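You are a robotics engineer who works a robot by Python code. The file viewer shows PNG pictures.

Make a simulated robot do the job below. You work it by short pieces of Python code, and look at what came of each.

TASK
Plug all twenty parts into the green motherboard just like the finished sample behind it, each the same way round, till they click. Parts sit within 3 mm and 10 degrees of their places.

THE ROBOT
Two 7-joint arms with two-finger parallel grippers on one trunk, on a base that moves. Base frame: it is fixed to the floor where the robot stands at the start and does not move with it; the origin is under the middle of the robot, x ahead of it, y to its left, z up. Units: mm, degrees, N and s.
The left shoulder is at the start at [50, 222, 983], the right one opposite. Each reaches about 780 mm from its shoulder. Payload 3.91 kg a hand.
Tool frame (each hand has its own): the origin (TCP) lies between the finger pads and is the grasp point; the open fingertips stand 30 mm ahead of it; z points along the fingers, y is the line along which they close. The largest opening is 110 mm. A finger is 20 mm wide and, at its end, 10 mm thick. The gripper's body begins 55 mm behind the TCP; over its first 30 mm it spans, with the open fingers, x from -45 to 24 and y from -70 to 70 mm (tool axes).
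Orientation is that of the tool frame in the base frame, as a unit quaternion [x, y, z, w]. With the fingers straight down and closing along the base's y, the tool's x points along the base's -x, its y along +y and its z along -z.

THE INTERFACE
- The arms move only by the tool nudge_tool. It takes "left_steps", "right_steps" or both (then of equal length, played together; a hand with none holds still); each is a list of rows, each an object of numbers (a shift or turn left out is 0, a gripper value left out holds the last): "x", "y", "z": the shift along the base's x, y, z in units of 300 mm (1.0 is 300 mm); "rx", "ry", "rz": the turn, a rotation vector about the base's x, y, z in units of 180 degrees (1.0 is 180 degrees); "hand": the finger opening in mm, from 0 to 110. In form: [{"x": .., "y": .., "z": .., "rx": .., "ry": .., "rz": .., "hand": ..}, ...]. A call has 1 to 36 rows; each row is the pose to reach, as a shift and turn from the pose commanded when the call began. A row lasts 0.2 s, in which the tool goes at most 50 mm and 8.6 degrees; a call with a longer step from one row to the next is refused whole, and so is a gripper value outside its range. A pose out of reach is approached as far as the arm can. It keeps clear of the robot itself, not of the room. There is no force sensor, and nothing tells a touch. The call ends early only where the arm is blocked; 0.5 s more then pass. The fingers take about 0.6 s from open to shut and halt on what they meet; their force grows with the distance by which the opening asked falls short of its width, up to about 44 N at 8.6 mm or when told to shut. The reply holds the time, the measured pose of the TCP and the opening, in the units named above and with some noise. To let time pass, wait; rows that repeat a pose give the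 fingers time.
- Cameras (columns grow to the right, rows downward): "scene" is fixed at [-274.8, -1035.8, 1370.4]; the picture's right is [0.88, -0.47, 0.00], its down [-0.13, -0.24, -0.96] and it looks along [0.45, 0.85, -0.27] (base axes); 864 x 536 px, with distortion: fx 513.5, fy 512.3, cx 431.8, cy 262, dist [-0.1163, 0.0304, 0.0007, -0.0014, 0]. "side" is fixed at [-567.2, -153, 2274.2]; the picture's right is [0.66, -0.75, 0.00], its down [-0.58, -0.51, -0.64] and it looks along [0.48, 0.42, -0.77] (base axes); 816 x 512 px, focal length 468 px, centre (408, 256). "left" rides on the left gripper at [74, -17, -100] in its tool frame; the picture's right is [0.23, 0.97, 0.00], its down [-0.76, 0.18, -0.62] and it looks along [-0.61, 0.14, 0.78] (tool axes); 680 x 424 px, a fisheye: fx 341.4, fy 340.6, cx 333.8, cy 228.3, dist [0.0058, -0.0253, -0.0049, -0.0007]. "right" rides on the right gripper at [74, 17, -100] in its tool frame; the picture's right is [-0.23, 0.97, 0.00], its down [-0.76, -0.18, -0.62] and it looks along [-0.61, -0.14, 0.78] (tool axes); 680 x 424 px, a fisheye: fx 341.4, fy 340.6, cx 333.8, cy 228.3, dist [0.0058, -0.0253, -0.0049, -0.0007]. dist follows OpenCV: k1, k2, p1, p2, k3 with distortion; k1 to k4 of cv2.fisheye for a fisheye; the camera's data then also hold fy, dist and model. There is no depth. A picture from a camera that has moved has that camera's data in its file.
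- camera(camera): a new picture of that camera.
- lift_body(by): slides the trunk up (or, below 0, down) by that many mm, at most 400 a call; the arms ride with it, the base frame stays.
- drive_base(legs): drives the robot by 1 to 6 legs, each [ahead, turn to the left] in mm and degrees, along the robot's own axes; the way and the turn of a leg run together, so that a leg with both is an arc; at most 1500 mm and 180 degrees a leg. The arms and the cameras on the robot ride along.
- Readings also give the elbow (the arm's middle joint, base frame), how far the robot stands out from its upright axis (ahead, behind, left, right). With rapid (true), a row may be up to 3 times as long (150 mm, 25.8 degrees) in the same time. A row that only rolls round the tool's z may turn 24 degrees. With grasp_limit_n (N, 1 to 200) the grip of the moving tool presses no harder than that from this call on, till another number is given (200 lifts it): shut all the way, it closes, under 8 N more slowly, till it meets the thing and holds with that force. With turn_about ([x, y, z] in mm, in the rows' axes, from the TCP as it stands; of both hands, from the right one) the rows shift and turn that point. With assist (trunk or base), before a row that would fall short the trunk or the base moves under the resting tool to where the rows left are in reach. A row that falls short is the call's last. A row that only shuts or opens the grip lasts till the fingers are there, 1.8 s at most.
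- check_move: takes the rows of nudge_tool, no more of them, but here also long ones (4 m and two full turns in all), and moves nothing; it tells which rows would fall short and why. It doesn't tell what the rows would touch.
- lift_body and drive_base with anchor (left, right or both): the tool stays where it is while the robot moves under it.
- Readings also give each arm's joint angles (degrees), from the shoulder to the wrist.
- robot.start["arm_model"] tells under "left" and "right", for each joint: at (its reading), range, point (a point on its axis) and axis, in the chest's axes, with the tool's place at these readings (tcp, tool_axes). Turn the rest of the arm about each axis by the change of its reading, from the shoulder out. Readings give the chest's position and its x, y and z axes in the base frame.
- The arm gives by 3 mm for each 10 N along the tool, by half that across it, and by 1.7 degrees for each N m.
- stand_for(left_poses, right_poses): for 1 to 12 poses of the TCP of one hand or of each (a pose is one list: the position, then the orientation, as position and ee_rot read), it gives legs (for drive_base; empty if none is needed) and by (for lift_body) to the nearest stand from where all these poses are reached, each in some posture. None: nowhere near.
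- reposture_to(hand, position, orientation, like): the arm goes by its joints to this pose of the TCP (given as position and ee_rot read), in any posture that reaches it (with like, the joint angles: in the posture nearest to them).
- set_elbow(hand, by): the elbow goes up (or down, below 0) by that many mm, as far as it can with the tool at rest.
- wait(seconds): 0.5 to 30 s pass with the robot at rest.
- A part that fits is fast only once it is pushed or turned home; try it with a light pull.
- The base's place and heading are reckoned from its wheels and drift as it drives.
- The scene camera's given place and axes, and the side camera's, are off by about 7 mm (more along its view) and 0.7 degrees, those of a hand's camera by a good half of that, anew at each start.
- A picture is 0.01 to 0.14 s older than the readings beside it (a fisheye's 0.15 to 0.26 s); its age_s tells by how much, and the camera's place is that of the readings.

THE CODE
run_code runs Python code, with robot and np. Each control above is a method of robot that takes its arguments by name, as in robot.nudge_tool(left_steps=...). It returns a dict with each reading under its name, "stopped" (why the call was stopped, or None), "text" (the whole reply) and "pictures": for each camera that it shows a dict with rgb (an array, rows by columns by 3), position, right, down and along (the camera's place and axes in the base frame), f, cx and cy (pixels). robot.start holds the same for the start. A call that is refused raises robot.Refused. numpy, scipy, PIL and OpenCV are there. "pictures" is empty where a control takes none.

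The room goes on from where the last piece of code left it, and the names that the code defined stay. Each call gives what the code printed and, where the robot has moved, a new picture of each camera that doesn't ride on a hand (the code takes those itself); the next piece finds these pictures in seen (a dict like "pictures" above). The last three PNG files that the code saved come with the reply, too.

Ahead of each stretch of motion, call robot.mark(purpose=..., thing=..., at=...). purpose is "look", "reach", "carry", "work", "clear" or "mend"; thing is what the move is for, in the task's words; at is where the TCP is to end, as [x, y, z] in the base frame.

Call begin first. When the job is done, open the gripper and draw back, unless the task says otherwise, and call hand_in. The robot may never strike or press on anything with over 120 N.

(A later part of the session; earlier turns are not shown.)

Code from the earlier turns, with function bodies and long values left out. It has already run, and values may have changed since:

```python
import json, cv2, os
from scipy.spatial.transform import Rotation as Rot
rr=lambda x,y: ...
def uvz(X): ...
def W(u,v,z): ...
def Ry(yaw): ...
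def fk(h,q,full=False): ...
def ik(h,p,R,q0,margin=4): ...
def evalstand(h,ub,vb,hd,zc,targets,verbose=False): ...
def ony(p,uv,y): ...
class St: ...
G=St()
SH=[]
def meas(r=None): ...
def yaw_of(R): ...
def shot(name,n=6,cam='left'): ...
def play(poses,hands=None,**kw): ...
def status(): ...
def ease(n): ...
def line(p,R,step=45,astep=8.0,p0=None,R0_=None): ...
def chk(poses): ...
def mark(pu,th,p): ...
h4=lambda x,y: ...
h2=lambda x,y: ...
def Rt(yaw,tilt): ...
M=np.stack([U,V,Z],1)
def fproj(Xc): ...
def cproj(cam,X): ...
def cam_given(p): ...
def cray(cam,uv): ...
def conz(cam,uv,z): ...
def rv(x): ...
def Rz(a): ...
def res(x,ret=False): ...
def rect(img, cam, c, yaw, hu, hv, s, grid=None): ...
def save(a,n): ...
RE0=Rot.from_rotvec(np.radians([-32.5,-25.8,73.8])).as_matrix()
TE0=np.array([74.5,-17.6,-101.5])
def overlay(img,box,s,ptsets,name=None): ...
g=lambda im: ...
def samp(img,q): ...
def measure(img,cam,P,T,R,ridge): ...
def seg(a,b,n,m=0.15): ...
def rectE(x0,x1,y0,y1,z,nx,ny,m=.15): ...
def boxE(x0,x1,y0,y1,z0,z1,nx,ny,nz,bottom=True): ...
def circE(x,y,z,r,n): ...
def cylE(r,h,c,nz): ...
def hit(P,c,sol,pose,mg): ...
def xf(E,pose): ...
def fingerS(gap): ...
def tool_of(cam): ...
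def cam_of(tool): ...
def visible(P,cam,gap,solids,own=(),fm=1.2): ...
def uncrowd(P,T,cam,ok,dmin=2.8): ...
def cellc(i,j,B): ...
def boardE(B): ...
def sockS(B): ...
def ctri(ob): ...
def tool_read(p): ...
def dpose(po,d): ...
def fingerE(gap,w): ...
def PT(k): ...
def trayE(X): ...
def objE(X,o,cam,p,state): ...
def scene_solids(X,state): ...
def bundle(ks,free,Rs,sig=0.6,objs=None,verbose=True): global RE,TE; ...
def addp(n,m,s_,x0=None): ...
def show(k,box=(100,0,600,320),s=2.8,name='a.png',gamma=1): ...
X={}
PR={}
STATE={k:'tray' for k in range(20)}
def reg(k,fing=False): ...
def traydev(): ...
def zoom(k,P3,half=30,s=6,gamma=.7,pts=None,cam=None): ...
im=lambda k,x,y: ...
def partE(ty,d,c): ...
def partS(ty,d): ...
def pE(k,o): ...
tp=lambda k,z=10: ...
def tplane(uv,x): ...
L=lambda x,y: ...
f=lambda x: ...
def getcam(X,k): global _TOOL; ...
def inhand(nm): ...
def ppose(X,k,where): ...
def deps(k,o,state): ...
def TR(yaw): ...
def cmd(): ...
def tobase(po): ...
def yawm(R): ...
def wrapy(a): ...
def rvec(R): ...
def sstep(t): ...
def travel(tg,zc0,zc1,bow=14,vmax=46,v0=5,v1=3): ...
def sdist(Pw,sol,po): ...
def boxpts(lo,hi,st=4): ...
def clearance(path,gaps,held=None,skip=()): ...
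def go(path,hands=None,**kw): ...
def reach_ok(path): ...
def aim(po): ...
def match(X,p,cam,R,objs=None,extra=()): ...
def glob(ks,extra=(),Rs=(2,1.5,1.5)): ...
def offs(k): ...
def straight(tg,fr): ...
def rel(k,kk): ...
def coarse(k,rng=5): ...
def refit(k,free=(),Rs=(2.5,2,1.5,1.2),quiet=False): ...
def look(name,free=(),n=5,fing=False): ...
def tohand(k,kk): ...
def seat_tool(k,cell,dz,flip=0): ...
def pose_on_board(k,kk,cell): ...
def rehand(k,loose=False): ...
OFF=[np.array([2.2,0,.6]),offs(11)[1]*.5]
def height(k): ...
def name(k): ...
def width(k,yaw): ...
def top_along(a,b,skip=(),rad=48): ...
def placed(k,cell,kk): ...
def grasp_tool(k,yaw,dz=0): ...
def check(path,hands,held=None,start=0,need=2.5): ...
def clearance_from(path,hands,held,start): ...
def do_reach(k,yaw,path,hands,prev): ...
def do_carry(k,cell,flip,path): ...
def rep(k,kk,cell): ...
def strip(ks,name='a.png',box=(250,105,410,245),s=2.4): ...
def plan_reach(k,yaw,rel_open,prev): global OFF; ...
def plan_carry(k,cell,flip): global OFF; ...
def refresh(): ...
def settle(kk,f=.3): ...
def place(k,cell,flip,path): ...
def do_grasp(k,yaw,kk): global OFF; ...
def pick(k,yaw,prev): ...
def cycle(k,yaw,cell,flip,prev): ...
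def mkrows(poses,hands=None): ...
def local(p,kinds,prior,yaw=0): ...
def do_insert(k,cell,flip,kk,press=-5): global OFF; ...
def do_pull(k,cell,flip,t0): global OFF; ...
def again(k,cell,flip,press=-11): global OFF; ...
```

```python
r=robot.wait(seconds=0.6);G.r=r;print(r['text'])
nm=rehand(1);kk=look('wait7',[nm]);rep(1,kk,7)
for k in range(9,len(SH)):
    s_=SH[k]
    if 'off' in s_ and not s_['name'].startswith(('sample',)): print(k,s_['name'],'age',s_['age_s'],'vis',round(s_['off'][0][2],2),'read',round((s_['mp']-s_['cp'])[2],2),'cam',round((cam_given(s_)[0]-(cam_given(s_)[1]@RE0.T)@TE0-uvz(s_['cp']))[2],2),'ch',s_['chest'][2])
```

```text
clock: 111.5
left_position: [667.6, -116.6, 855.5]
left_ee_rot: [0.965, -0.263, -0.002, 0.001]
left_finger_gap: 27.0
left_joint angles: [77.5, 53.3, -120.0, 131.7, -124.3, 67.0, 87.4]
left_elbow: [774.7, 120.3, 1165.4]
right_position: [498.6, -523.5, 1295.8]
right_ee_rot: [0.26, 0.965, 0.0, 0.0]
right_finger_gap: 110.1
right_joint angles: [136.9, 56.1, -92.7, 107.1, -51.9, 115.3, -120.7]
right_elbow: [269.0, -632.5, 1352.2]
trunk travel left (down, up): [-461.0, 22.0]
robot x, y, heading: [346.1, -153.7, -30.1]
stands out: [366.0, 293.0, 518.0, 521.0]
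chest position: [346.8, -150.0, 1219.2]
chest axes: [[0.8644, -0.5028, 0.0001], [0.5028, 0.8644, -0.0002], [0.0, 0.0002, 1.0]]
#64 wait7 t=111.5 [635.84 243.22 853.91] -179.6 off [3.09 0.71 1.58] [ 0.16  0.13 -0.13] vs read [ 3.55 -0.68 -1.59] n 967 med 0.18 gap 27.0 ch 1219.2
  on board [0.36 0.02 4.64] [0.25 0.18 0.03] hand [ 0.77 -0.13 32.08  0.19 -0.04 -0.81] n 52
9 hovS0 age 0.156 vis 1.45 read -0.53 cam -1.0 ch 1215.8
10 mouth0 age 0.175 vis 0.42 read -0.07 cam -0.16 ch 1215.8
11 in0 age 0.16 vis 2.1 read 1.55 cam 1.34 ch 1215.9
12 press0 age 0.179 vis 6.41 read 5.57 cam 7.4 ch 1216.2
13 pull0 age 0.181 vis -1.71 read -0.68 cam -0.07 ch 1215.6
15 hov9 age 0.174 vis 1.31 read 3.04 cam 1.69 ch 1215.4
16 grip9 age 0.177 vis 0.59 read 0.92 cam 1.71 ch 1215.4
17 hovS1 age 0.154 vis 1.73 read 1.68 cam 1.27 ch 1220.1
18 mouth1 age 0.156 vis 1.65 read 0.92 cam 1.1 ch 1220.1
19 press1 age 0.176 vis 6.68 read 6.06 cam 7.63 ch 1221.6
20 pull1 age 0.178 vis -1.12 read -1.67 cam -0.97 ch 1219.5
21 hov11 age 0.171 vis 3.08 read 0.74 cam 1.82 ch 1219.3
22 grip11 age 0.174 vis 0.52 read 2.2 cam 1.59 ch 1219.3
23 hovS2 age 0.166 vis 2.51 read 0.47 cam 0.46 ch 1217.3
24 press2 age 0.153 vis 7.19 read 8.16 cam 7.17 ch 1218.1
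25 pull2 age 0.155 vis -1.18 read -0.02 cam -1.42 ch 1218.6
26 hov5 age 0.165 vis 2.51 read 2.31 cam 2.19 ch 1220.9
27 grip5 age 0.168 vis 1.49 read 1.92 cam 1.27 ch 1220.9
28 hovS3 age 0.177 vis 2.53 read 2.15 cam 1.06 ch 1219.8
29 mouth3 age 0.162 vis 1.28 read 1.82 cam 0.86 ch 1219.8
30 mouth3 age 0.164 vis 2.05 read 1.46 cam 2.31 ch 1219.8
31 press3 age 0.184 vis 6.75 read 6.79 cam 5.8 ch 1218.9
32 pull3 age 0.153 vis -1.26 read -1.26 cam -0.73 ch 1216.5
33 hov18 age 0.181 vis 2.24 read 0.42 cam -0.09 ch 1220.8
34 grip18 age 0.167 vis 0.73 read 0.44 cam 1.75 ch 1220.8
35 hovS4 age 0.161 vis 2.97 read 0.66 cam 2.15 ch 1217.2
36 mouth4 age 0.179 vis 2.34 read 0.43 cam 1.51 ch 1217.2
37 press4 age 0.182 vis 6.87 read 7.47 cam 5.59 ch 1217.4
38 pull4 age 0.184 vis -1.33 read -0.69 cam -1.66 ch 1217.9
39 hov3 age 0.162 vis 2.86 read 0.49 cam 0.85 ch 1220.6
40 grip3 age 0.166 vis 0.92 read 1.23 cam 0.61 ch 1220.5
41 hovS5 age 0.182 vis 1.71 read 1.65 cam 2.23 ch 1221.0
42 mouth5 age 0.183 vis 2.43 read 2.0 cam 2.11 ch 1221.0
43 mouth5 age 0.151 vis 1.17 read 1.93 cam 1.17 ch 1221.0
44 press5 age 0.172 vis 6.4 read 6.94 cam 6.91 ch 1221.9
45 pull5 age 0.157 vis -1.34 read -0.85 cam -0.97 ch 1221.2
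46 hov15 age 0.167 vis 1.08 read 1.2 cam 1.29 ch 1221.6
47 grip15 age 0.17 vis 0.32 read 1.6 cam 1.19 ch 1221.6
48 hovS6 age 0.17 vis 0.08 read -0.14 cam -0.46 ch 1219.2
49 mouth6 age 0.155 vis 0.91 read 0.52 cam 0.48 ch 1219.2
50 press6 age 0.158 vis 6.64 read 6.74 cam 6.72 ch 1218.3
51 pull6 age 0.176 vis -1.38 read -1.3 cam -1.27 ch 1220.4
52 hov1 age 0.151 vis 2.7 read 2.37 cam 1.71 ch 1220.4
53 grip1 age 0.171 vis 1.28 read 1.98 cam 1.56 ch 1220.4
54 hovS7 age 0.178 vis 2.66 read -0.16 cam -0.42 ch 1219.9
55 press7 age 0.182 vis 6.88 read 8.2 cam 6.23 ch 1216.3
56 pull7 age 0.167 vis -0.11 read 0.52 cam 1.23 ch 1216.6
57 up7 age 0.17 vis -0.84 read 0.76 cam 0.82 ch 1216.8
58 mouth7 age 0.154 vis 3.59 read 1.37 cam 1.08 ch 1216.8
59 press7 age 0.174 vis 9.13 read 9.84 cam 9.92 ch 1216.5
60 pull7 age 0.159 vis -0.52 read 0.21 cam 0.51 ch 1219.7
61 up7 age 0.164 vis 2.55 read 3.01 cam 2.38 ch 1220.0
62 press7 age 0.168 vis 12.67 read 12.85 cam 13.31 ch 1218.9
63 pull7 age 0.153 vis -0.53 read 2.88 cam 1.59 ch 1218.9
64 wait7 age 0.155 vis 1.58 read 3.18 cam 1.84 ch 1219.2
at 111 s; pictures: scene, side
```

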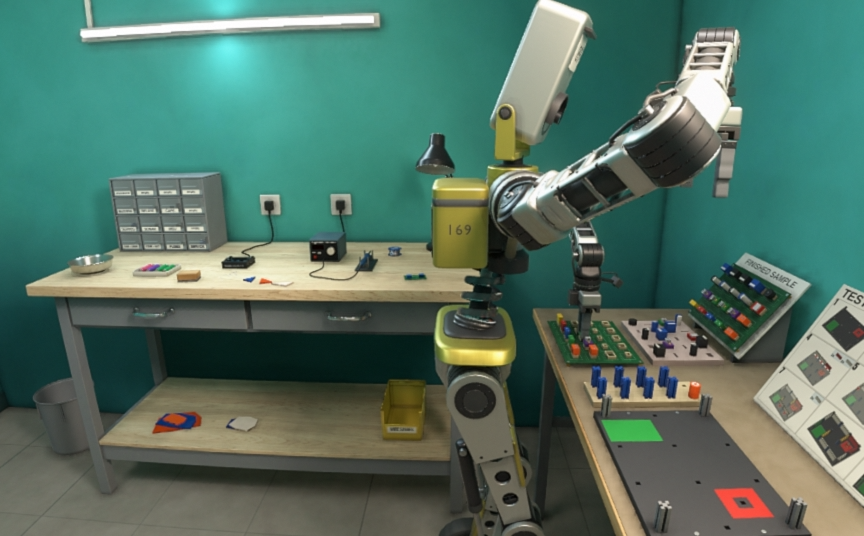

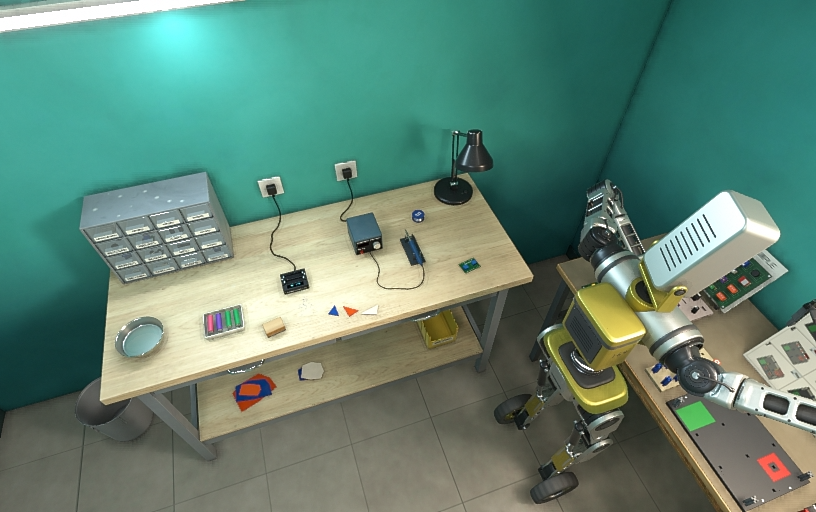

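```python
def tile(kk,k,half=19,s=9,top=None):
    cam=getcam(X,kk);po=ppose(X,k,SH[kk]['state'][k]);R=po[1]
    a=(np.arange(2*half*s)+.5)/s-half;A,B=np.meshgrid(a,a,indexing='ij');Xw=np.stack([A,B,0*A+(top or X['d_'+PT(k)[0]][2])],-1)@R.T+po[0]
    m=cproj(cam,Xw).astype(np.float32);o=cv2.remap(SH[kk]['f32'],m[...,0],m[...,1],cv2.INTER_CUBIC);return (255*(o.clip(0,255)/255)**.8).astype(np.uint8)
r1=np.hstack([tile(14,k) for k in (6,1,14,15)])
r2=np.hstack([tile(3,1),tile(52,1),tile(33,14),tile(39,14)])
r3=np.hstack([tile(5,14),tile(15,14),tile(5,6),tile(46,15)])
save(np.vstack([r1,r2,r3]),'a.png')
```

```text
at 111 s; pictures: a.png
```

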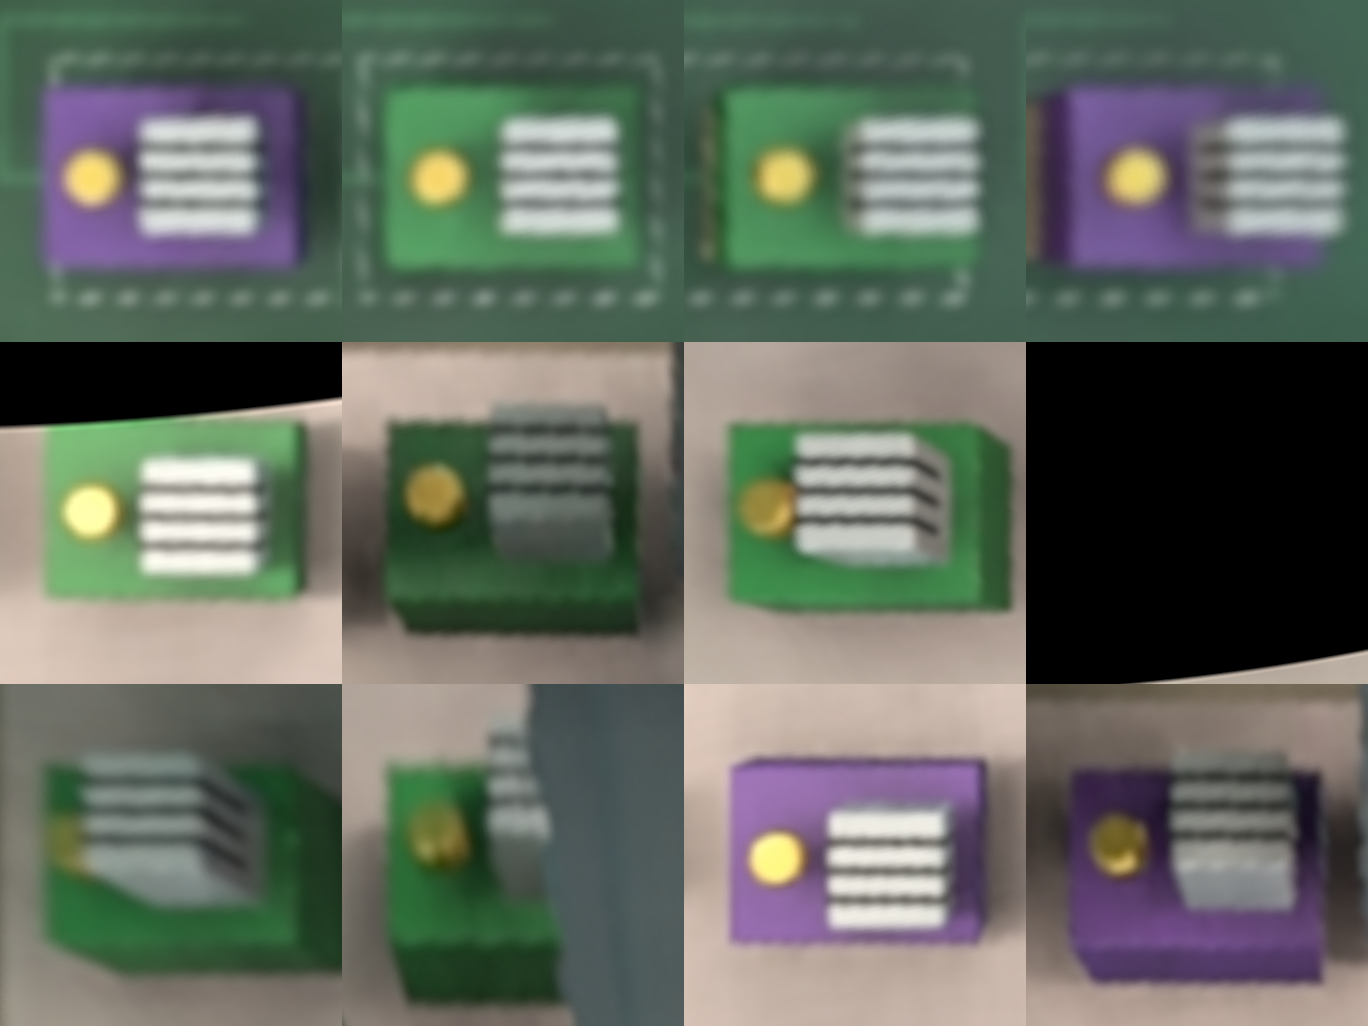

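```python
def do_pull(k,cell,flip,t0,net=1.5):
    global OFF
    OFF[0][2]=FREEZ;a=aim(seat_tool(k,cell,t0[2]+net,flip));a0=aim(seat_tool(k,cell,t0[2]-.5,flip))
    go([a0,a,a]);nm=rehand(k);kk=look('pull%d'%cell,[nm]);t,r,a=rep(k,kk,cell)
    dz=SH[kk]['_tool'][0][2]-SH[kk-1]['_tool'][0][2];ok=t[2]<1.8 and dz<.35
    print('  rose by %.2f'%dz,'readings %.2f'%(SH[kk]['mp']-SH[kk-1]['mp'])[2],'HOLDS' if ok else 'LOOSE?');return kk,ok
def again(k,cell,flip,press=-7):
    global OFF,FREEZ
    mark('mend',name(k),M@seat_tool(k,cell,1,flip)[0])
    st=lambda dz:aim(seat_tool(k,cell,dz,flip))
    go([st(dz) for dz in (10,24,36,36,24,14,11.5,11,11)]);nm=rehand(k);kk=look('up%d'%cell,[nm]);t,r,a=rep(k,kk,cell)
    assert np.hypot(t[0],t[1])<2
    o=offs(kk);OFF=[.3*OFF[0]+.7*o[0],.5*OFF[1]+.4*o[1]];FREEZ=OFF[0][2]=float(np.clip(o[0][2],.5,1.8))
    mark('work',name(k),M@seat_tool(k,cell,1,flip)[0])
    go([st(dz) for dz in (8,4,0,-4,press,press)]);nm=rehand(k);kk=look('press%d'%cell,[nm]);t,r,a=rep(k,kk,cell);ok=False
    if t[2]<1.8: kk,ok=do_pull(k,cell,flip,t)
    if ok: placed(k,cell,kk)
    strip([kk-1,kk],s=3);return ok
OFF=offs(64);again(1,7,0)
```

```text
#65 up7 t=113.3 [635.78 242.02 860.83] -179.6 off [ 3.46 -0.47  2.15] [ 0.11  0.1  -0.07] vs read [2.88 0.1  0.13] n 1003 med 0.16 gap 27.0 ch 1217.0
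  on board [ 0.4  -1.24 11.61] [ 0.13  0.02 -0.02] hand [ 0.81 -0.12 32.04  0.18 -0.05 -0.74] n 56
#66 press7 t=114.7 [635.22 243.32 849.82] -179.6 off [3.2 0.  9.4] [ 0.45 -0.26 -0.08] vs read [ 3.35 -0.9  -0.58] n 958 med 0.17 gap 27.0 ch 1217.3
  on board [-0.04  0.3   0.66] [ 0.5  -0.32  0.03] hand [ 0.7  -0.14 31.98  0.18 -0.05 -0.76] n 56
#67 pull7 t=115.3 [635.34 243.38 849.84] -179.5 off [3.21 0.08 0.32] [ 0.39 -0.04 -0.  ] vs read [ 3.38 -0.89 -0.56] n 946 med 0.17 gap 27.0 ch 1217.8
  on board [-0.05  0.33  0.72] [ 0.45 -0.08  0.07] hand [ 0.7  -0.14 31.94  0.18 -0.06 -0.75] n 57
  rose by 0.02 readings 0.00 HOLDS
at 115 s; pictures: scene, side, a.png
```

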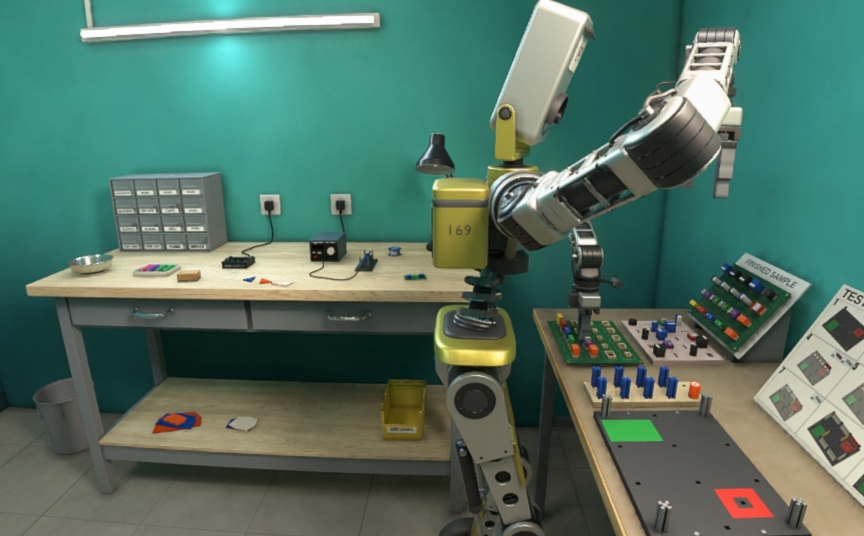

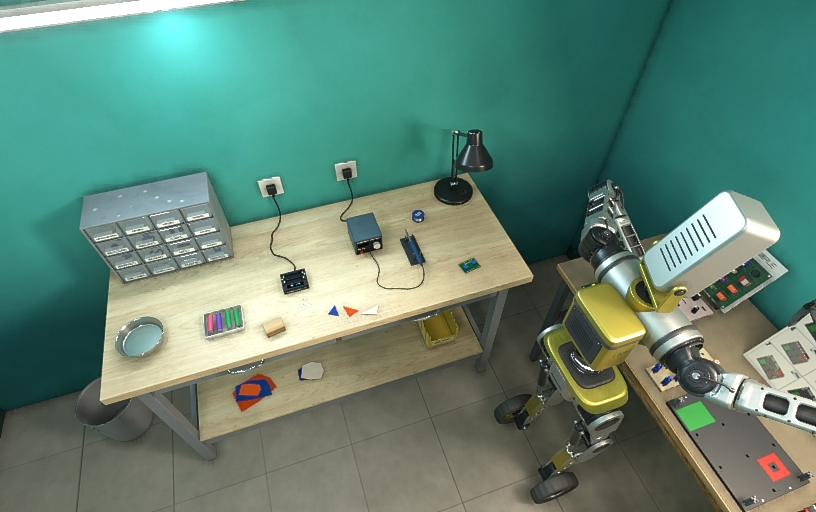

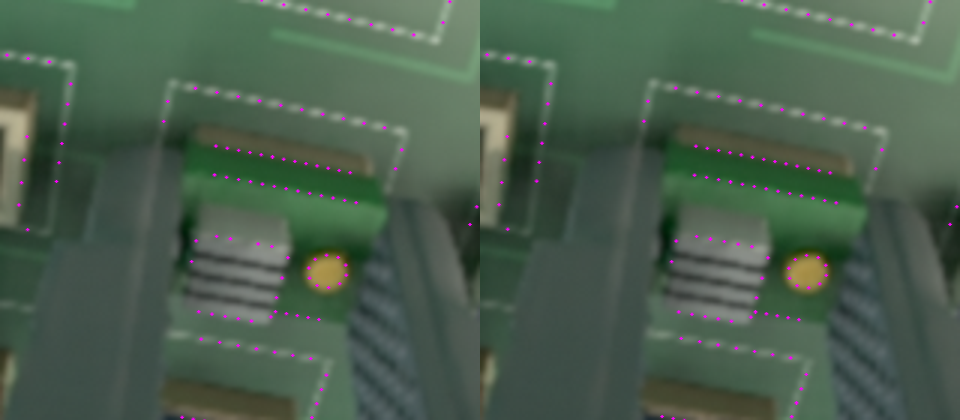

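```python
def release(prev):
    ro=float(round(G.r['left_finger_gap']+11.5,1));k0=len(SH)-1;c=cmd()
    mark('clear',name(prev),M@(c[0]+[0,0,25]))
    go([c],[ro]);kk=look('rel%d'%prev,['p%d'%prev]);up=SH[kk]['_tool'][0]-SH[k0]['_tool'][0]
    print('  sprang',up,'=> pull about %.1f N'%(up[2]/.3),'readings %.2f'%(SH[kk]['mp']-SH[k0]['mp'])[2],'part',X['p%d'%prev]);return ro
ro=release(1)
```

```text
#68 rel1 t=115.9 [635.49 243.59 849.86] -179.5 off [3.37 0.28 0.33] [ 0.5  -0.08  0.02] vs read [ 3.64 -0.85 -0.64] n 938 med 0.16 gap 38.8 ch 1218.1
  sprang [0.16 0.21 0.01] => pull about 0.0 N readings 0.10 part [0.1  0.12 0.24 1.07]
at 116 s; pictures: scene, side
```

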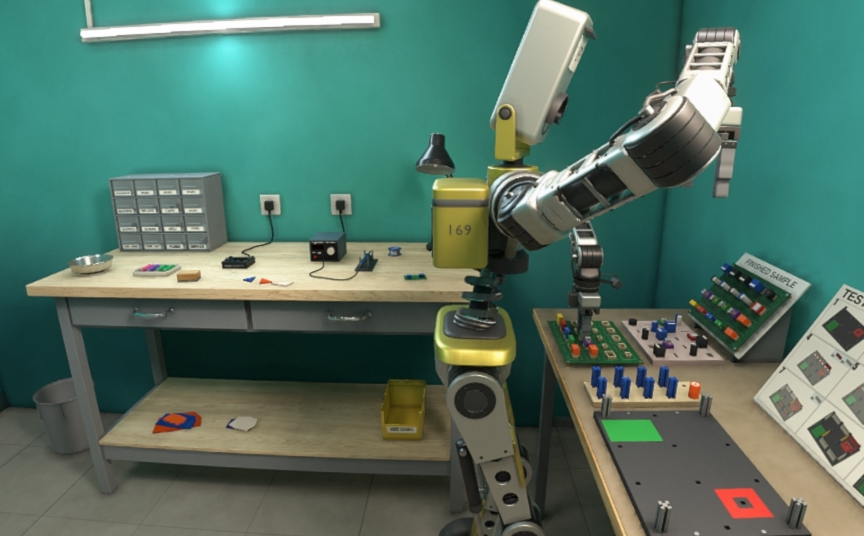

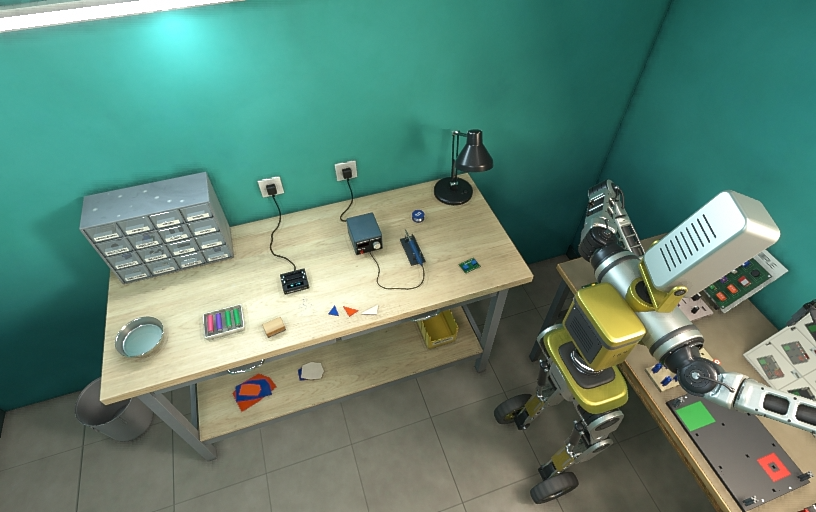

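```python
mark('work',name(1),M@cmd()[0])
STATE[1]=SH[67]['state'][1];c=cmd();up=(c[0]+[0,0,1.4],c[1])
go([c,up,up],[0,None,None]);nm=rehand(1);kk=look('pull7',[nm]);rep(1,kk,7)
print('rose',SH[kk]['_tool'][0]-SH[68]['_tool'][0],(SH[kk]['mp']-SH[68]['mp'])[2])
```

```text
#69 pull7 t=116.9 [635.57 243.51 850.97] -179.5 off [3.44 0.2  0.04] [ 0.14  0.07 -0.05] vs read [ 2.36 -0.23  1.17] n 946 med 0.18 gap 26.7 ch 1218.1
  on board [0.17 0.31 1.86] [0.22 0.05 0.09] hand [ 0.75 -0.14 31.93  0.2  -0.09 -0.81] n 56
rose [ 0.07 -0.08  1.11] -0.7000000000000455
at 117 s; pictures: scene, side
```

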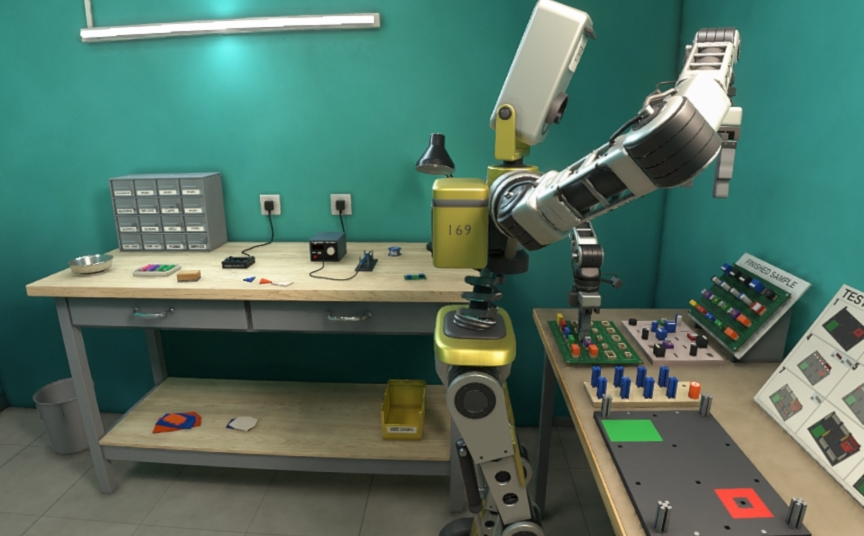

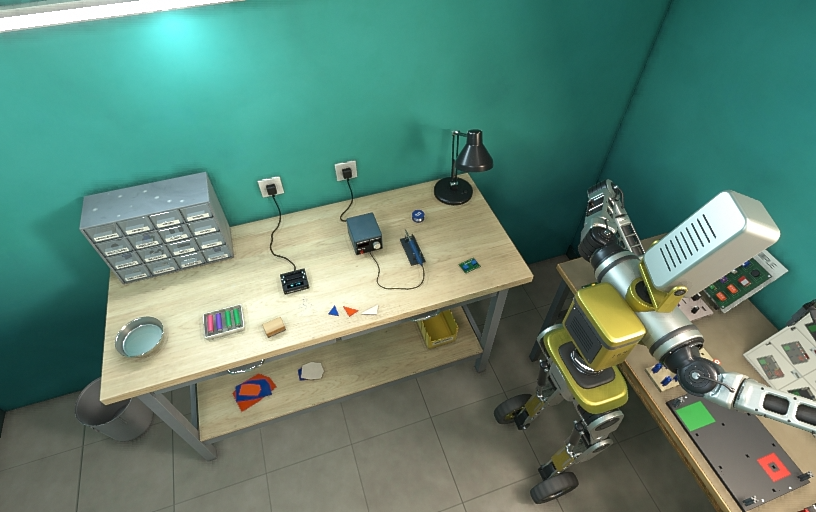

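```python
sv={k:(X['p%d'%k].copy(),PR['p%d'%k]) for k in (1,15)}
for k in (1,15): addp('p%d'%k,[0,0,0,1],[.15,.15,.5,3])
sd=bundle([68],['p1','p15'],(2,1.5,1.2),objs=[1,15]);print(X['p1'],X['p15'],sd)
for k in sv: X['p%d'%k],PR['p%d'%k]=sv[k]
def do_insert(k,cell,flip,kk,press=-6):
    global OFF
    assert SH[kk]['med']<.36
    t,r,a=pose_on_board(k,kk,cell);st=lambda dz:aim(seat_tool(k,cell,dz,flip))
    OFF=settle(kk,.2);pre=[st(10)]
    for it in range(3):
        if np.hypot(t[0],t[1])<(1.4 if it==0 else 1.6): break
        go([st(10.2),st(10)]);nm=rehand(k);kk=look('mouth%d'%cell,[nm]);t,r,a=rep(k,kk,cell);o=offs(kk);OFF=[.3*OFF[0]+.7*o[0],.5*OFF[1]+.4*o[1]];pre=[]
    OFF[0][2]=1.
    mark('work',name(k),M@seat_tool(k,cell,1,flip)[0])
    go(pre+[st(7.5),st(4.5),st(0.5),st(press+1.5),st(press)]);nm=rehand(k);kk=look('press%d'%cell,[nm]);t,r,a=rep(k,kk,cell)
    return kk,t
def do_pull(k,cell,flip,t0,net=2.4):
    global OFF
    OFF[0][2]=.9;a=aim(seat_tool(k,cell,t0[2]+net,flip));a0=aim(seat_tool(k,cell,t0[2],flip))
    go([a0,a,a]);nm=rehand(k);kk=look('pull%d'%cell,[nm]);t,r,a=rep(k,kk,cell)
    dz=SH[kk]['_tool'][0][2]-SH[kk-1]['_tool'][0][2];ok=t[2]<1.8 and dz<.35
    print('  rose by %.2f'%dz,'readings %.2f'%(SH[kk]['mp']-SH[kk-1]['mp'])[2],'HOLDS' if ok else 'LOOSE?');return kk,ok
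OFF=[np.array([3.1,.3,1.3]),offs(69)[1]*.6];tg_=aim(seat_tool(1,8,12.5));c=cmd()
path=travel(tg_,tg_[0][2]+6,tg_[0][2]+5,bow=8);path+=[path[-1]]
print(np.array([p[0] for p in path]).round(0).tolist())
if check(path,[28]*40,1,start=1):
    mark('mend',name(1),M@seat_tool(1,8,1)[0]);go(path);nm=rehand(1);k0=look('hovS8',[nm]);rep(1,k0,8)
    kk,t=do_insert(1,8,0,k0)
    if t[2]<1.8: kk,ok=do_pull(1,8,0,t)
    strip([k0,kk],s=3)
```

```text
fit {68: (135, 0.24)}
[0.05 0.06 0.24 0.98] [ 0.05 -0.01 -0.09  1.12] {'p1': array([0.13, 0.08, 0.34, 0.25]), 'p15': array([0.11, 0.12, 0.31, 0.21])}
[[632.0, 243.0, 859.0], [632.0, 249.0, 870.0], [632.0, 268.0, 872.0], [631.0, 284.0, 870.0], [631.0, 293.0, 866.0], [631.0, 293.0, 860.0], [631.0, 293.0, 860.0]]
rows 7 clear (15.8, 15, 0) every row is in reach
#70 hovS8 t=118.5 [633.37 293.33 861.96] -179.5 off [2.07 0.45 1.65] [ 0.09 -0.07  0.11] vs read [ 2.92 -0.44  0.06] n 1044 med 0.17 gap 26.7 ch 1218.1
  on board [-0.87  0.2  12.86] [ 0.19 -0.02  0.1 ] hand [ 0.84 -0.19 31.92  0.18 -0.09 -0.77] n 55
#71 press8 t=120.0 [634.39 293.36 849.62] -179.7 off [2.27 0.65 7.52] [ 0.3   0.01 -0.02] vs read [ 3.    0.19 -0.58] n 979 med 0.17 gap 26.7 ch 1220.0
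  on board [-0.1   0.34  0.61] [ 0.43  0.13 -0.08] hand [ 0.68 -0.18 31.83  0.18 -0.09 -0.77] n 56
#72 pull8 t=121.1 [634.88 293.56 852.45] 180.0 off [2.59 0.85 1.33] [ 0.07  0.28 -0.36] vs read [ 1.79  0.3  -1.95] n 1000 med 0.18 gap 26.7 ch 1220.3
  on board [0.29 0.42 3.49] [ 0.19  0.37 -0.44] hand [ 0.73 -0.2  31.78  0.17 -0.04 -0.75] n 56
  rose by 2.83 readings 4.20 LOOSE?
at 121 s; pictures: scene, side, a.png
```

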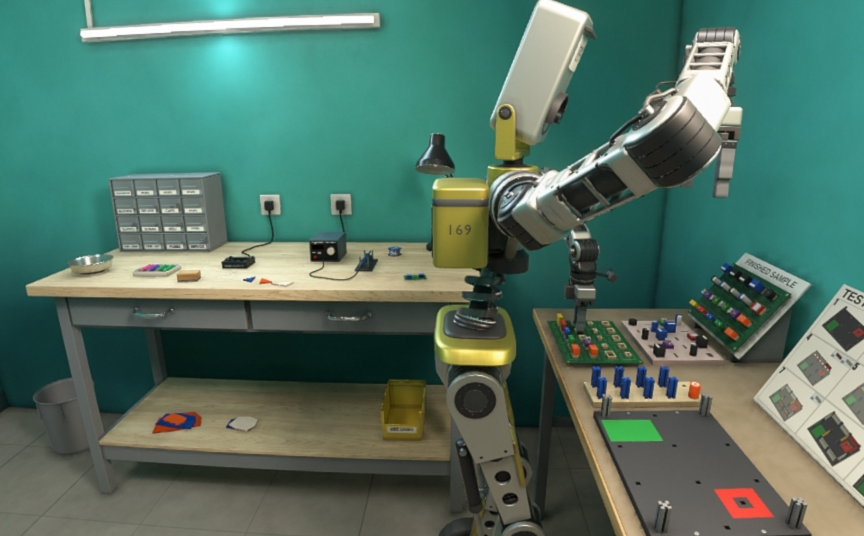

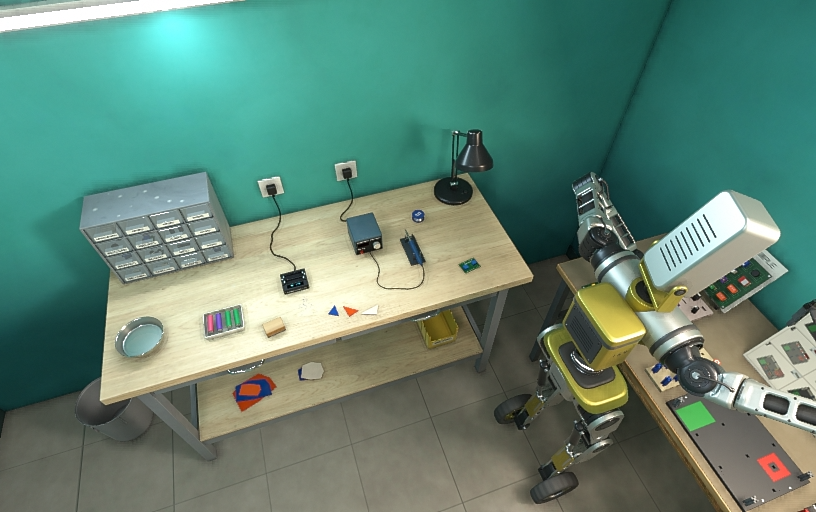

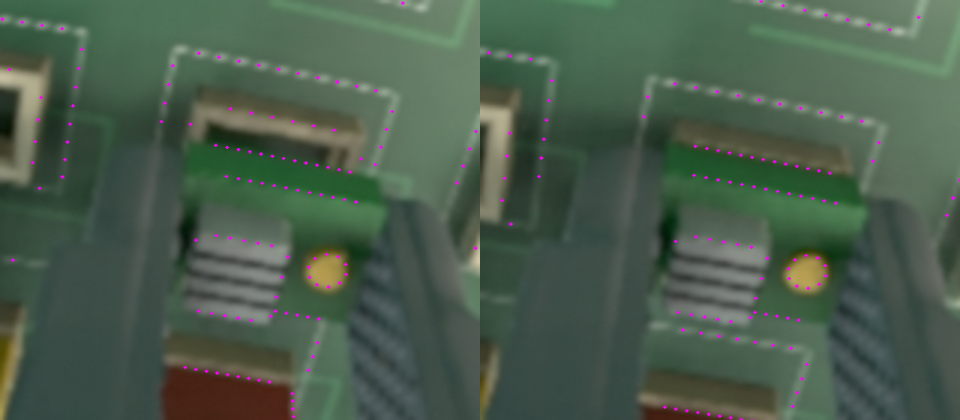

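```python
k,cell,flip=1,8,0
mark('mend',name(k),M@seat_tool(k,cell,1,flip)[0])
OFF=[np.array([2.35,.65,1.2]),offs(72)[1]*.6]
st=lambda dz:aim(seat_tool(k,cell,dz,flip))
go([st(dz) for dz in (9,20,24,18,11,7.5,4,0,-4,-6,-6)]);nm=rehand(k);k0=look('press8',[nm]);t,r,a=rep(k,k0,cell)
mark('work',name(k),M@seat_tool(k,cell,1,flip)[0])
def pull_to(off,k0,first=False):
    c=cmd();z=SH[k0]['_tool'][0][2]-off;a=(np.r_[c[0][:2],z],c[1])
    go(([(a[0]-[0,0,1.5],c[1])] if first else [])+[a,a]);nm=rehand(k);kk=look('pull%d'%cell,[nm])
    d=SH[kk]['_tool'][0]-SH[k0]['_tool'][0];print('  moved',d,'readings %.2f'%(SH[kk]['mp']-SH[k0]['mp'])[2]);return d[2]
if t[2]<1.8:
    if pull_to(-.1,k0,True)<.25: pull_to(-.6,k0)
```

```text
#73 press8 t=123.3 [634.19 293.26 849.58] -179.5 off [2.13 0.8  7.82] [ 0.45 -0.09 -0.14] vs read [ 2.27 -1.15  0.98] n 978 med 0.16 gap 26.7 ch 1218.6
  on board [-0.08  0.37  0.67] [ 0.58 -0.23  0.1 ] hand [ 0.72 -0.21 31.73  0.18 -0.04 -0.78] n 56
#74 pull8 t=124.0 [634.31 293.27 849.57] -179.5 off [ 2.25  0.8  -0.11] [ 0.46  0.13 -0.1 ] vs read [ 2.31 -1.2   0.97] n 968 med 0.17 gap 26.7 ch 1218.2
  moved [ 0.12  0.   -0.01] readings 0.00
#75 pull8 t=124.5 [634.3  293.27 849.57] -179.5 off [ 2.24  0.81 -0.61] [ 0.44  0.12 -0.09] vs read [ 2.29 -1.19  0.97] n 974 med 0.17 gap 26.7 ch 1218.5
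  moved [ 0.11  0.01 -0.01] readings 0.00
at 125 s; pictures: scene, side
```

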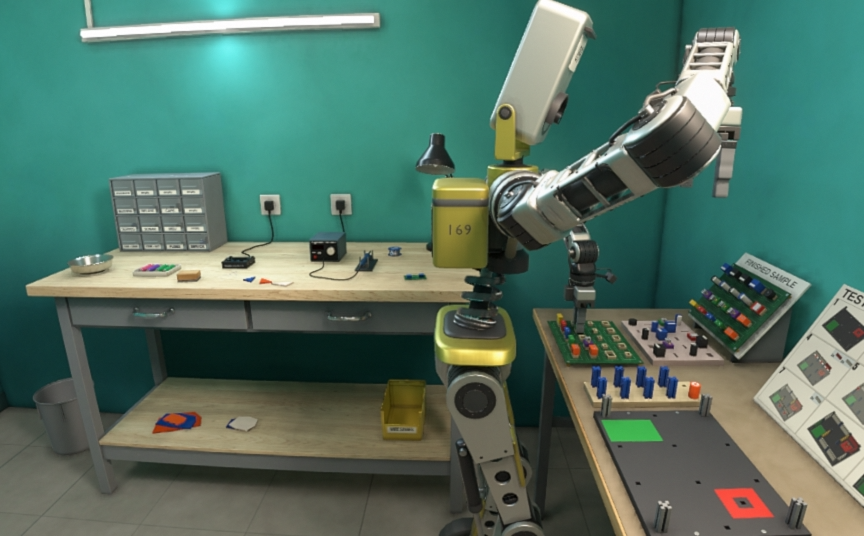

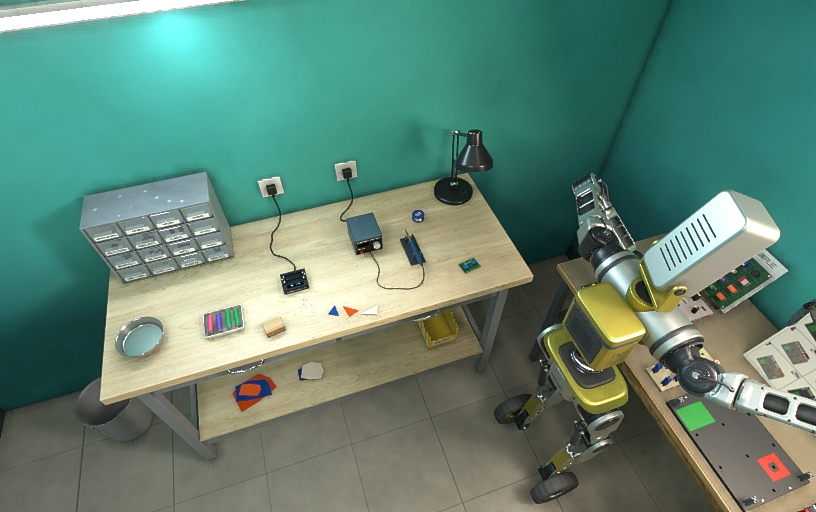

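```python
placed(1,8,75);ro=release(1)
```

```text
#76 rel1 t=125.1 [635.59 291.29 851.55] -179.5 off [ 3.52 -1.17  1.37] [ 0.03  0.11 -0.13] vs read [ 2.77 -0.28 -0.25] n 993 med 0.17 gap 38.2 ch 1218.6
  sprang [ 1.29 -1.98  1.97] => pull about 6.6 N readings 3.20 part [0.09 0.14 0.15 1.12]
at 125 s; pictures: scene, side
```

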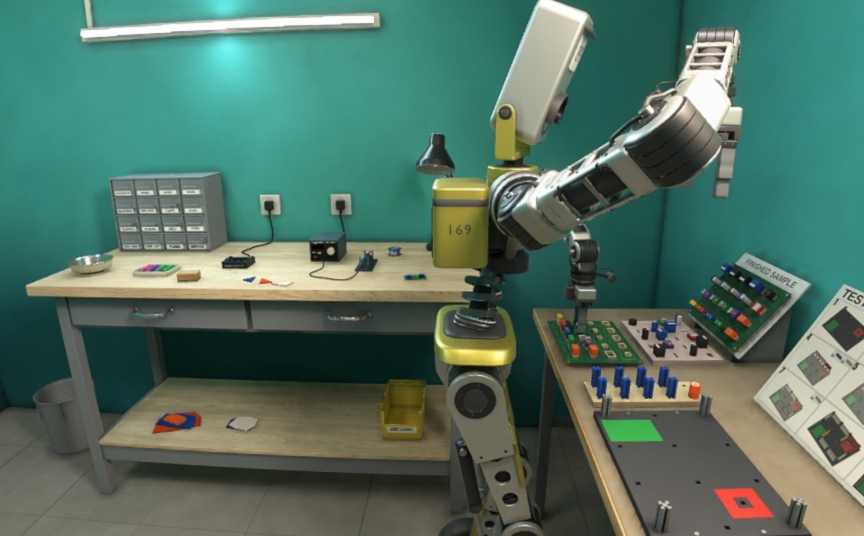

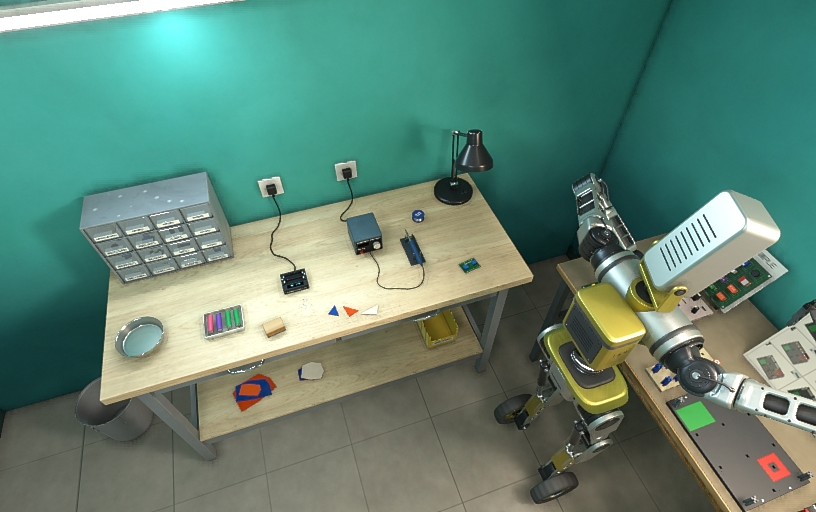

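```python
camT=lambda s_:cam_given(s_)[0]-(cam_given(s_)[1]@RE0.T)@TE0
for a,b in [(7,8),(11,12),(12,13),(19,20),(24,25),(31,32),(37,38),(44,45),(50,51),(55,56),(59,60),(62,63),(63,64),(66,67),(67,68),(68,69),(71,72),(73,74),(74,75),(75,76)]:
    A,B=SH[a],SH[b];getcam(X,a);getcam(X,b)
    print(a,b,B['name'],'vis',B['_tool'][0]-A['_tool'][0],'read',uvz(B['mp']-A['mp']),rvec(M.T@(B['mR']*A['mR'].inv()).as_matrix()@M),'cam',camT(B)-camT(A),'dq',np.array(B['q'])-A['q'],'dch',round(B['chest'][2]-A['chest'][2],1))
```

```text
7 8 grip12 vis [-0.14 -0.17 -0.13] read [-0.03 -0.14  0.  ] [0. 0. 0.] cam [-0.04 -0.15 -0.11] dq [ 0.   0.  -0.1  0.   0.   0.   0. ] dch 0.0
11 12 press0 vis [ 0.31 -0.22 -1.9 ] read [ 0.67  0.63 -2.2 ] [ 0.05  0.25 -0.  ] cam [ 2.12 -0.24 -0.16] dq [-0.1  0.1  0.  -0.4  0.2 -0.4 -0.4] dch 0.3
12 13 pull0 vis [ 0.03 -0.05  0.02] read [-0.5  -1.12  1.9 ] [ 0.14 -0.08  0.11] cam [-0.25  0.38  0.68] dq [ 0.1 -0.1  0.2  0.2  0.3  0.3  0.2] dch -0.6
19 20 pull1 vis [0.13 0.15 0.13] read [0.09 0.05 0.2 ] [-0.15  0.21  0.16] cam [ 0.19 -0.31 -0.66] dq [0.  0.1 0.2 0.2 0.2 0.  0.1] dch -2.1
24 25 pull2 vis [0.19 0.21 0.22] read [0.15 0.33 0.4 ] [-0.09  0.31  0.16] cam [ 0.11  0.57 -0.01] dq [ 0.2  0.3  0.2  0.1  0.6 -0.2 -0.4] dch 0.5
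31 32 pull3 vis [0.08 0.18 0.14] read [0.07 0.27 0.1 ] [-0.46  0.12  0.2 ] cam [0.34 0.1  1.62] dq [ 0.   0.4  0.2  0.2  0.3 -0.2 -0.4] dch -2.4
37 38 pull4 vis [0.05 0.12 0.07] read [0.09 0.05 0.1 ] [-0.2   0.11  0.  ] cam [ 0.58 -0.35  1.01] dq [ 0.   0.2  0.2  0.2  0.2  0.1 -0.2] dch 0.5
44 45 pull5 vis [0.02 0.01 0.06] read [0. 0. 0.] [-0.11 -0.03  0.  ] cam [-0.05  0.05 -0.08] dq [ 0.   0.1  0.   0.3 -0.1  0.   0.1] dch -0.7
50 51 pull6 vis [0.01 0.05 0.02] read [0. 0. 0.] [-0.14  0.08  0.  ] cam [0.09 0.03 0.05] dq [ 0.   0.2  0.1  0.3 -0.1  0.1  0.1] dch 2.1
55 56 pull7 vis [ 0.27 -0.28  1.29] read [ 0.34 -0.38  0.6 ] [ 0.22  0.06 -0.36] cam [ 0.74 -0.4   3.28] dq [ 0.2 -0.1  0.3  0.4  0.3  0.6 -0.2] dch 0.3
59 60 pull7 vis [-0.14 -0.09  1.79] read [-0.88  0.87  1.8 ] [-0.11 -0.03 -0.11] cam [0.56 0.24 2.01] dq [ 1.  -0.1 -1.   0.5  0.1 -0.3  0.4] dch 3.2
62 63 pull7 vis [0.47 0.06 1.77] read [-0.72  0.62  5.  ] [-0.31  0.27 -0.11] cam [0.63 0.2  3.25] dq [ 0.5  0.5  0.4  0.7  1.   0.3 -0.6] dch 0.0
63 64 wait7 vis [ 0.15 -0.16  2.12] read [ 0.05 -0.09  0.3 ] [-0.14  0.08  0.  ] cam [ 0.07 -0.03  0.25] dq [0.  0.  0.1 0.  0.  0.1 0.1] dch 0.3
66 67 pull7 vis [0.12 0.06 0.02] read [0.09 0.05 0.  ] [-0.35  0.38  0.22] cam [-0.26  1.55 -0.55] dq [ 0.9 -0.3 -1.2  0.1  0.2 -0.6  0.5] dch 0.5
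67 68 rel1 vis [0.16 0.21 0.01] read [-0.1   0.17  0.1 ] [ 0.14 -0.08 -0.  ] cam [-0.08  0.11  0.05] dq [-0.1  0.   0.   0.  -0.1  0.1  0.1] dch 0.3
68 69 pull7 vis [ 0.07 -0.08  1.11] read [ 1.36 -0.7  -0.7 ] [-0.25  0.05 -0.11] cam [ 0.26 -0.1   1.88] dq [ 0.2  0.3  0.2  0.   0.5 -0.3 -0.6] dch 0.0
71 72 pull8 vis [0.48 0.2  2.83] read [1.7  0.09 4.2 ] [-0.42  0.24 -0.33] cam [0.52 0.36 3.92] dq [ 0.5  0.7  0.3  0.7  0.8  0.4 -0.8] dch 0.3
73 74 pull8 vis [ 0.12  0.   -0.01] read [0.09 0.05 0.  ] [0.05 0.25 0.  ] cam [-0.06  0.43  0.  ] dq [ 0.   0.1  0.2  0.2  0.3  0.3 -0.1] dch -0.4
74 75 pull8 vis [-0.01  0.01  0.  ] read [0. 0. 0.] [0. 0. 0.] cam [-0.04  0.05 -0.  ] dq [ 0.   0.   0.  -0.1 -0.1 -0.1  0. ] dch 0.3
75 76 rel1 vis [ 1.29 -1.98  1.97] read [ 0.81 -2.9   3.2 ] [-0.61  0.06 -0.11] cam [ 1.97 -1.8   0.58] dq [ 0.2  0.1  0.3  0.1  0.6 -0.2 -0.3] dch 0.1
at 125 s; pictures: none, as the robot has not moved
```

```python
Rch=Rot.from_euler('z',-30.17,degrees=True).as_matrix()
def fkb(s_): return uvz(Rch@fk('left',s_['q'])[0]+np.array(s_['chest']))
for a,b in [(12,13),(19,20),(24,25),(31,32),(37,38),(44,45),(50,51),(55,56),(59,60),(62,63),(66,67),(68,69),(71,72),(73,74),(74,75),(75,76)]:
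    A,B=SH[a],SH[b];print(a,b,B['name'],'fk',fkb(B)-fkb(A),'arm only %.2f'%(fk('left',B['q'])[0]-fk('left',A['q'])[0])[2],'cmd dz %.1f'%(B['cp']-A['cp'])[2],'fk-cmd',fkb(B)-uvz(B['cp']))
```

```text
12 13 pull0 fk [ 0.12 -0.21  0.98] arm only 1.58 cmd dz 8.1 fk-cmd [ 0.52  0.88 -0.98]
19 20 pull1 fk [ 1.35 -2.36 -0.93] arm only 1.17 cmd dz 7.9 fk-cmd [-0.6  -1.66 -1.36]
24 25 pull2 fk [0.66 0.29 1.9 ] arm only 1.40 cmd dz 8.6 fk-cmd [0.17 1.11 0.51]
31 32 pull3 fk [ 0.4   0.92 -1.24] arm only 1.16 cmd dz 8.2 fk-cmd [ 0.71 -0.48 -0.85]
37 38 pull4 fk [-0.15  1.05  1.65] arm only 1.15 cmd dz 8.3 fk-cmd [ 0.08  1.31 -0.59]
44 45 pull5 fk [-1.81 -0.2  -0.11] arm only 0.59 cmd dz 7.8 fk-cmd [-0.18  1.01 -0.86]
50 51 pull6 fk [2.29 1.4  3.12] arm only 1.02 cmd dz 8.0 fk-cmd [1.99 2.48 0.88]
55 56 pull7 fk [ 2.43 -0.71  3.02] arm only 2.72 cmd dz 8.3 fk-cmd [-0.12 -0.04  1.24]
59 60 pull7 fk [-1.69  0.82  4.88] arm only 1.68 cmd dz 11.4 fk-cmd [-1.01  0.61  2.33]
62 63 pull7 fk [-0.03 -0.61  4.85] arm only 4.85 cmd dz 15.0 fk-cmd [-0.38  1.5   2.04]
66 67 pull7 fk [-1.    1.33  0.18] arm only -0.32 cmd dz 9.1 fk-cmd [-0.54  0.03  0.67]
68 69 pull7 fk [ 0.86 -0.18  1.35] arm only 1.35 cmd dz 1.4 fk-cmd [-0.05  0.41  0.56]
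71 72 pull8 fk [0.34 0.46 4.79] arm only 4.49 cmd dz 9.0 fk-cmd [-0.22  1.13  4.38]
73 74 pull8 fk [-0.17  2.    0.72] arm only 1.12 cmd dz 7.9 fk-cmd [-1.02  1.49  0.09]
74 75 pull8 fk [0.8  0.21 0.06] arm only -0.24 cmd dz 0.5 fk-cmd [-0.21  1.7  -0.35]
75 76 rel1 fk [ 1.02 -2.04  2.03] arm only 1.93 cmd dz 0.0 fk-cmd [ 0.81 -0.34  1.68]
at 125 s; pictures: none, as the robot has not moved
```

```python
def survey(ks,parts):
    sv={k:(X['p%d'%k].copy(),PR['p%d'%k]) for k in parts}
    for k in parts: addp('p%d'%k,[0,0,sv[k][1][0][2],1],[1,1,2,3])
    sd=bundle(ks,['p%d'%k for k in parts]+['c%d'%k for k in ks],(2,1.5,1.2),objs=['board']+list(parts),verbose=False)
    for k in parts:
        x=X['p%d'%k].copy();x[2]-=sv[k][1][0][2];print(STATE[k],name(k),x,'sd',sd['p%d'%k])
    for k in sv: X['p%d'%k],PR['p%d'%k]=sv[k]
survey([17,23,28,35,41,48,54,70,76],[12,9,11,5,18,3,15,1])
```

```text
0 orange terminal block [-0.18 -0.05  0.21  2.18] sd [0.04 0.04 0.23 0.07]
1 green fuse [ 0.1  -0.28  0.38  0.97] sd [0.05 0.06 0.27 0.08]
2 blue fuse [ 0.14  0.03 -0.43  1.31] sd [0.05 0.07 0.3  0.09]
3 red fuse [-0.21 -0.02  0.27  0.98] sd [0.06 0.05 0.27 0.08]
4 yellow fuse [-0.09 -0.29  0.41  0.87] sd [0.08 0.08 0.31 0.1 ]
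5 orange terminal block [ 0.19  0.19 -0.89  1.47] sd [0.09 0.14 0.27 0.15]
6 purple module [0.23 0.33 0.16 1.45] sd [0.12 0.17 0.29 0.23]
8 green module [0.5  0.28 0.15 1.89] sd [0.28 0.11 0.43 0.5 ]
at 125 s; pictures: none, as the robot has not moved
```

```python
def heights(ks,parts,minn=25):
    out={k:[] for k in parts}
    for kk in ks:
        ps_=[k for k in parts if isinstance(SH[kk]['state'].get(k),int) and SH[kk]['state'][k]==STATE[k]]
        if not ps_: continue
        sv={k:(X['p%d'%k].copy(),PR['p%d'%k]) for k in ps_};c0=X['c%d'%kk].copy();ms0=SH[kk].get('ms')
        for k in ps_: addp('p%d'%k,[0,0,sv[k][1][0][2],1.4],[.15,.15,.6,3])
        sd=bundle([kk],['p%d'%k for k in ps_]+['c%d'%kk],(2.5,2,1.5,1.2),objs=['board']+ps_,verbose=False)
        for k in ps_:
            if sd['p%d'%k][3]<.33 and k in SH[kk]['ms'] and len(SH[kk]['ms'][k][0])>=minn: out[k].append((kk,round(float(X['p%d'%k][3]),1)))
        for k in sv: X['p%d'%k],PR['p%d'%k]=sv[k]
        X['c%d'%kk]=c0;SH[kk]['ms']=ms0
    for k in parts: print(STATE[k],name(k),'median %.2f'%np.median([v for _,v in out[k]] or [np.nan]),' '.join('%d:%.1f'%v for v in out[k]))
heights([17,19,23,24,28,31,35,37,39,41,44,48,50,52,54,55,65,68,70,71,76],[12,9,11,5,18,3,15,1])
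```

```text
0 orange terminal block median 2.40 19:2.6 54:2.4 55:2.3 65:2.4 68:2.4 70:2.4 71:2.2 76:2.3
1 green fuse median 0.90 41:0.7 44:0.6 48:1.0 50:0.9 70:1.1 71:1.0 76:0.9
2 blue fuse median 1.25 41:1.5 44:1.5 48:1.3 50:1.4 54:1.2 55:1.2 65:1.2 68:1.2
3 red fuse median 1.25 41:1.0 44:1.0 48:1.4 50:1.4 54:1.3 55:1.5 65:1.3 70:1.0 71:1.2 76:1.2
4 yellow fuse median 0.85 41:0.6 44:0.5 48:0.9 50:1.0 54:0.9 55:0.9 65:0.8 68:0.8 70:0.8 71:0.9
5 orange terminal block median 1.20 48:1.3 50:1.2 54:1.3 55:1.2 65:1.3 68:1.2 70:1.2 71:1.2 76:1.3
6 purple module median 1.10 54:1.1 55:1.1 65:1.1 68:1.2 70:1.0 71:1.0 76:1.0
8 green module median 1.10 76:1.1
at 125 s; pictures: none, as the robot has not moved
```

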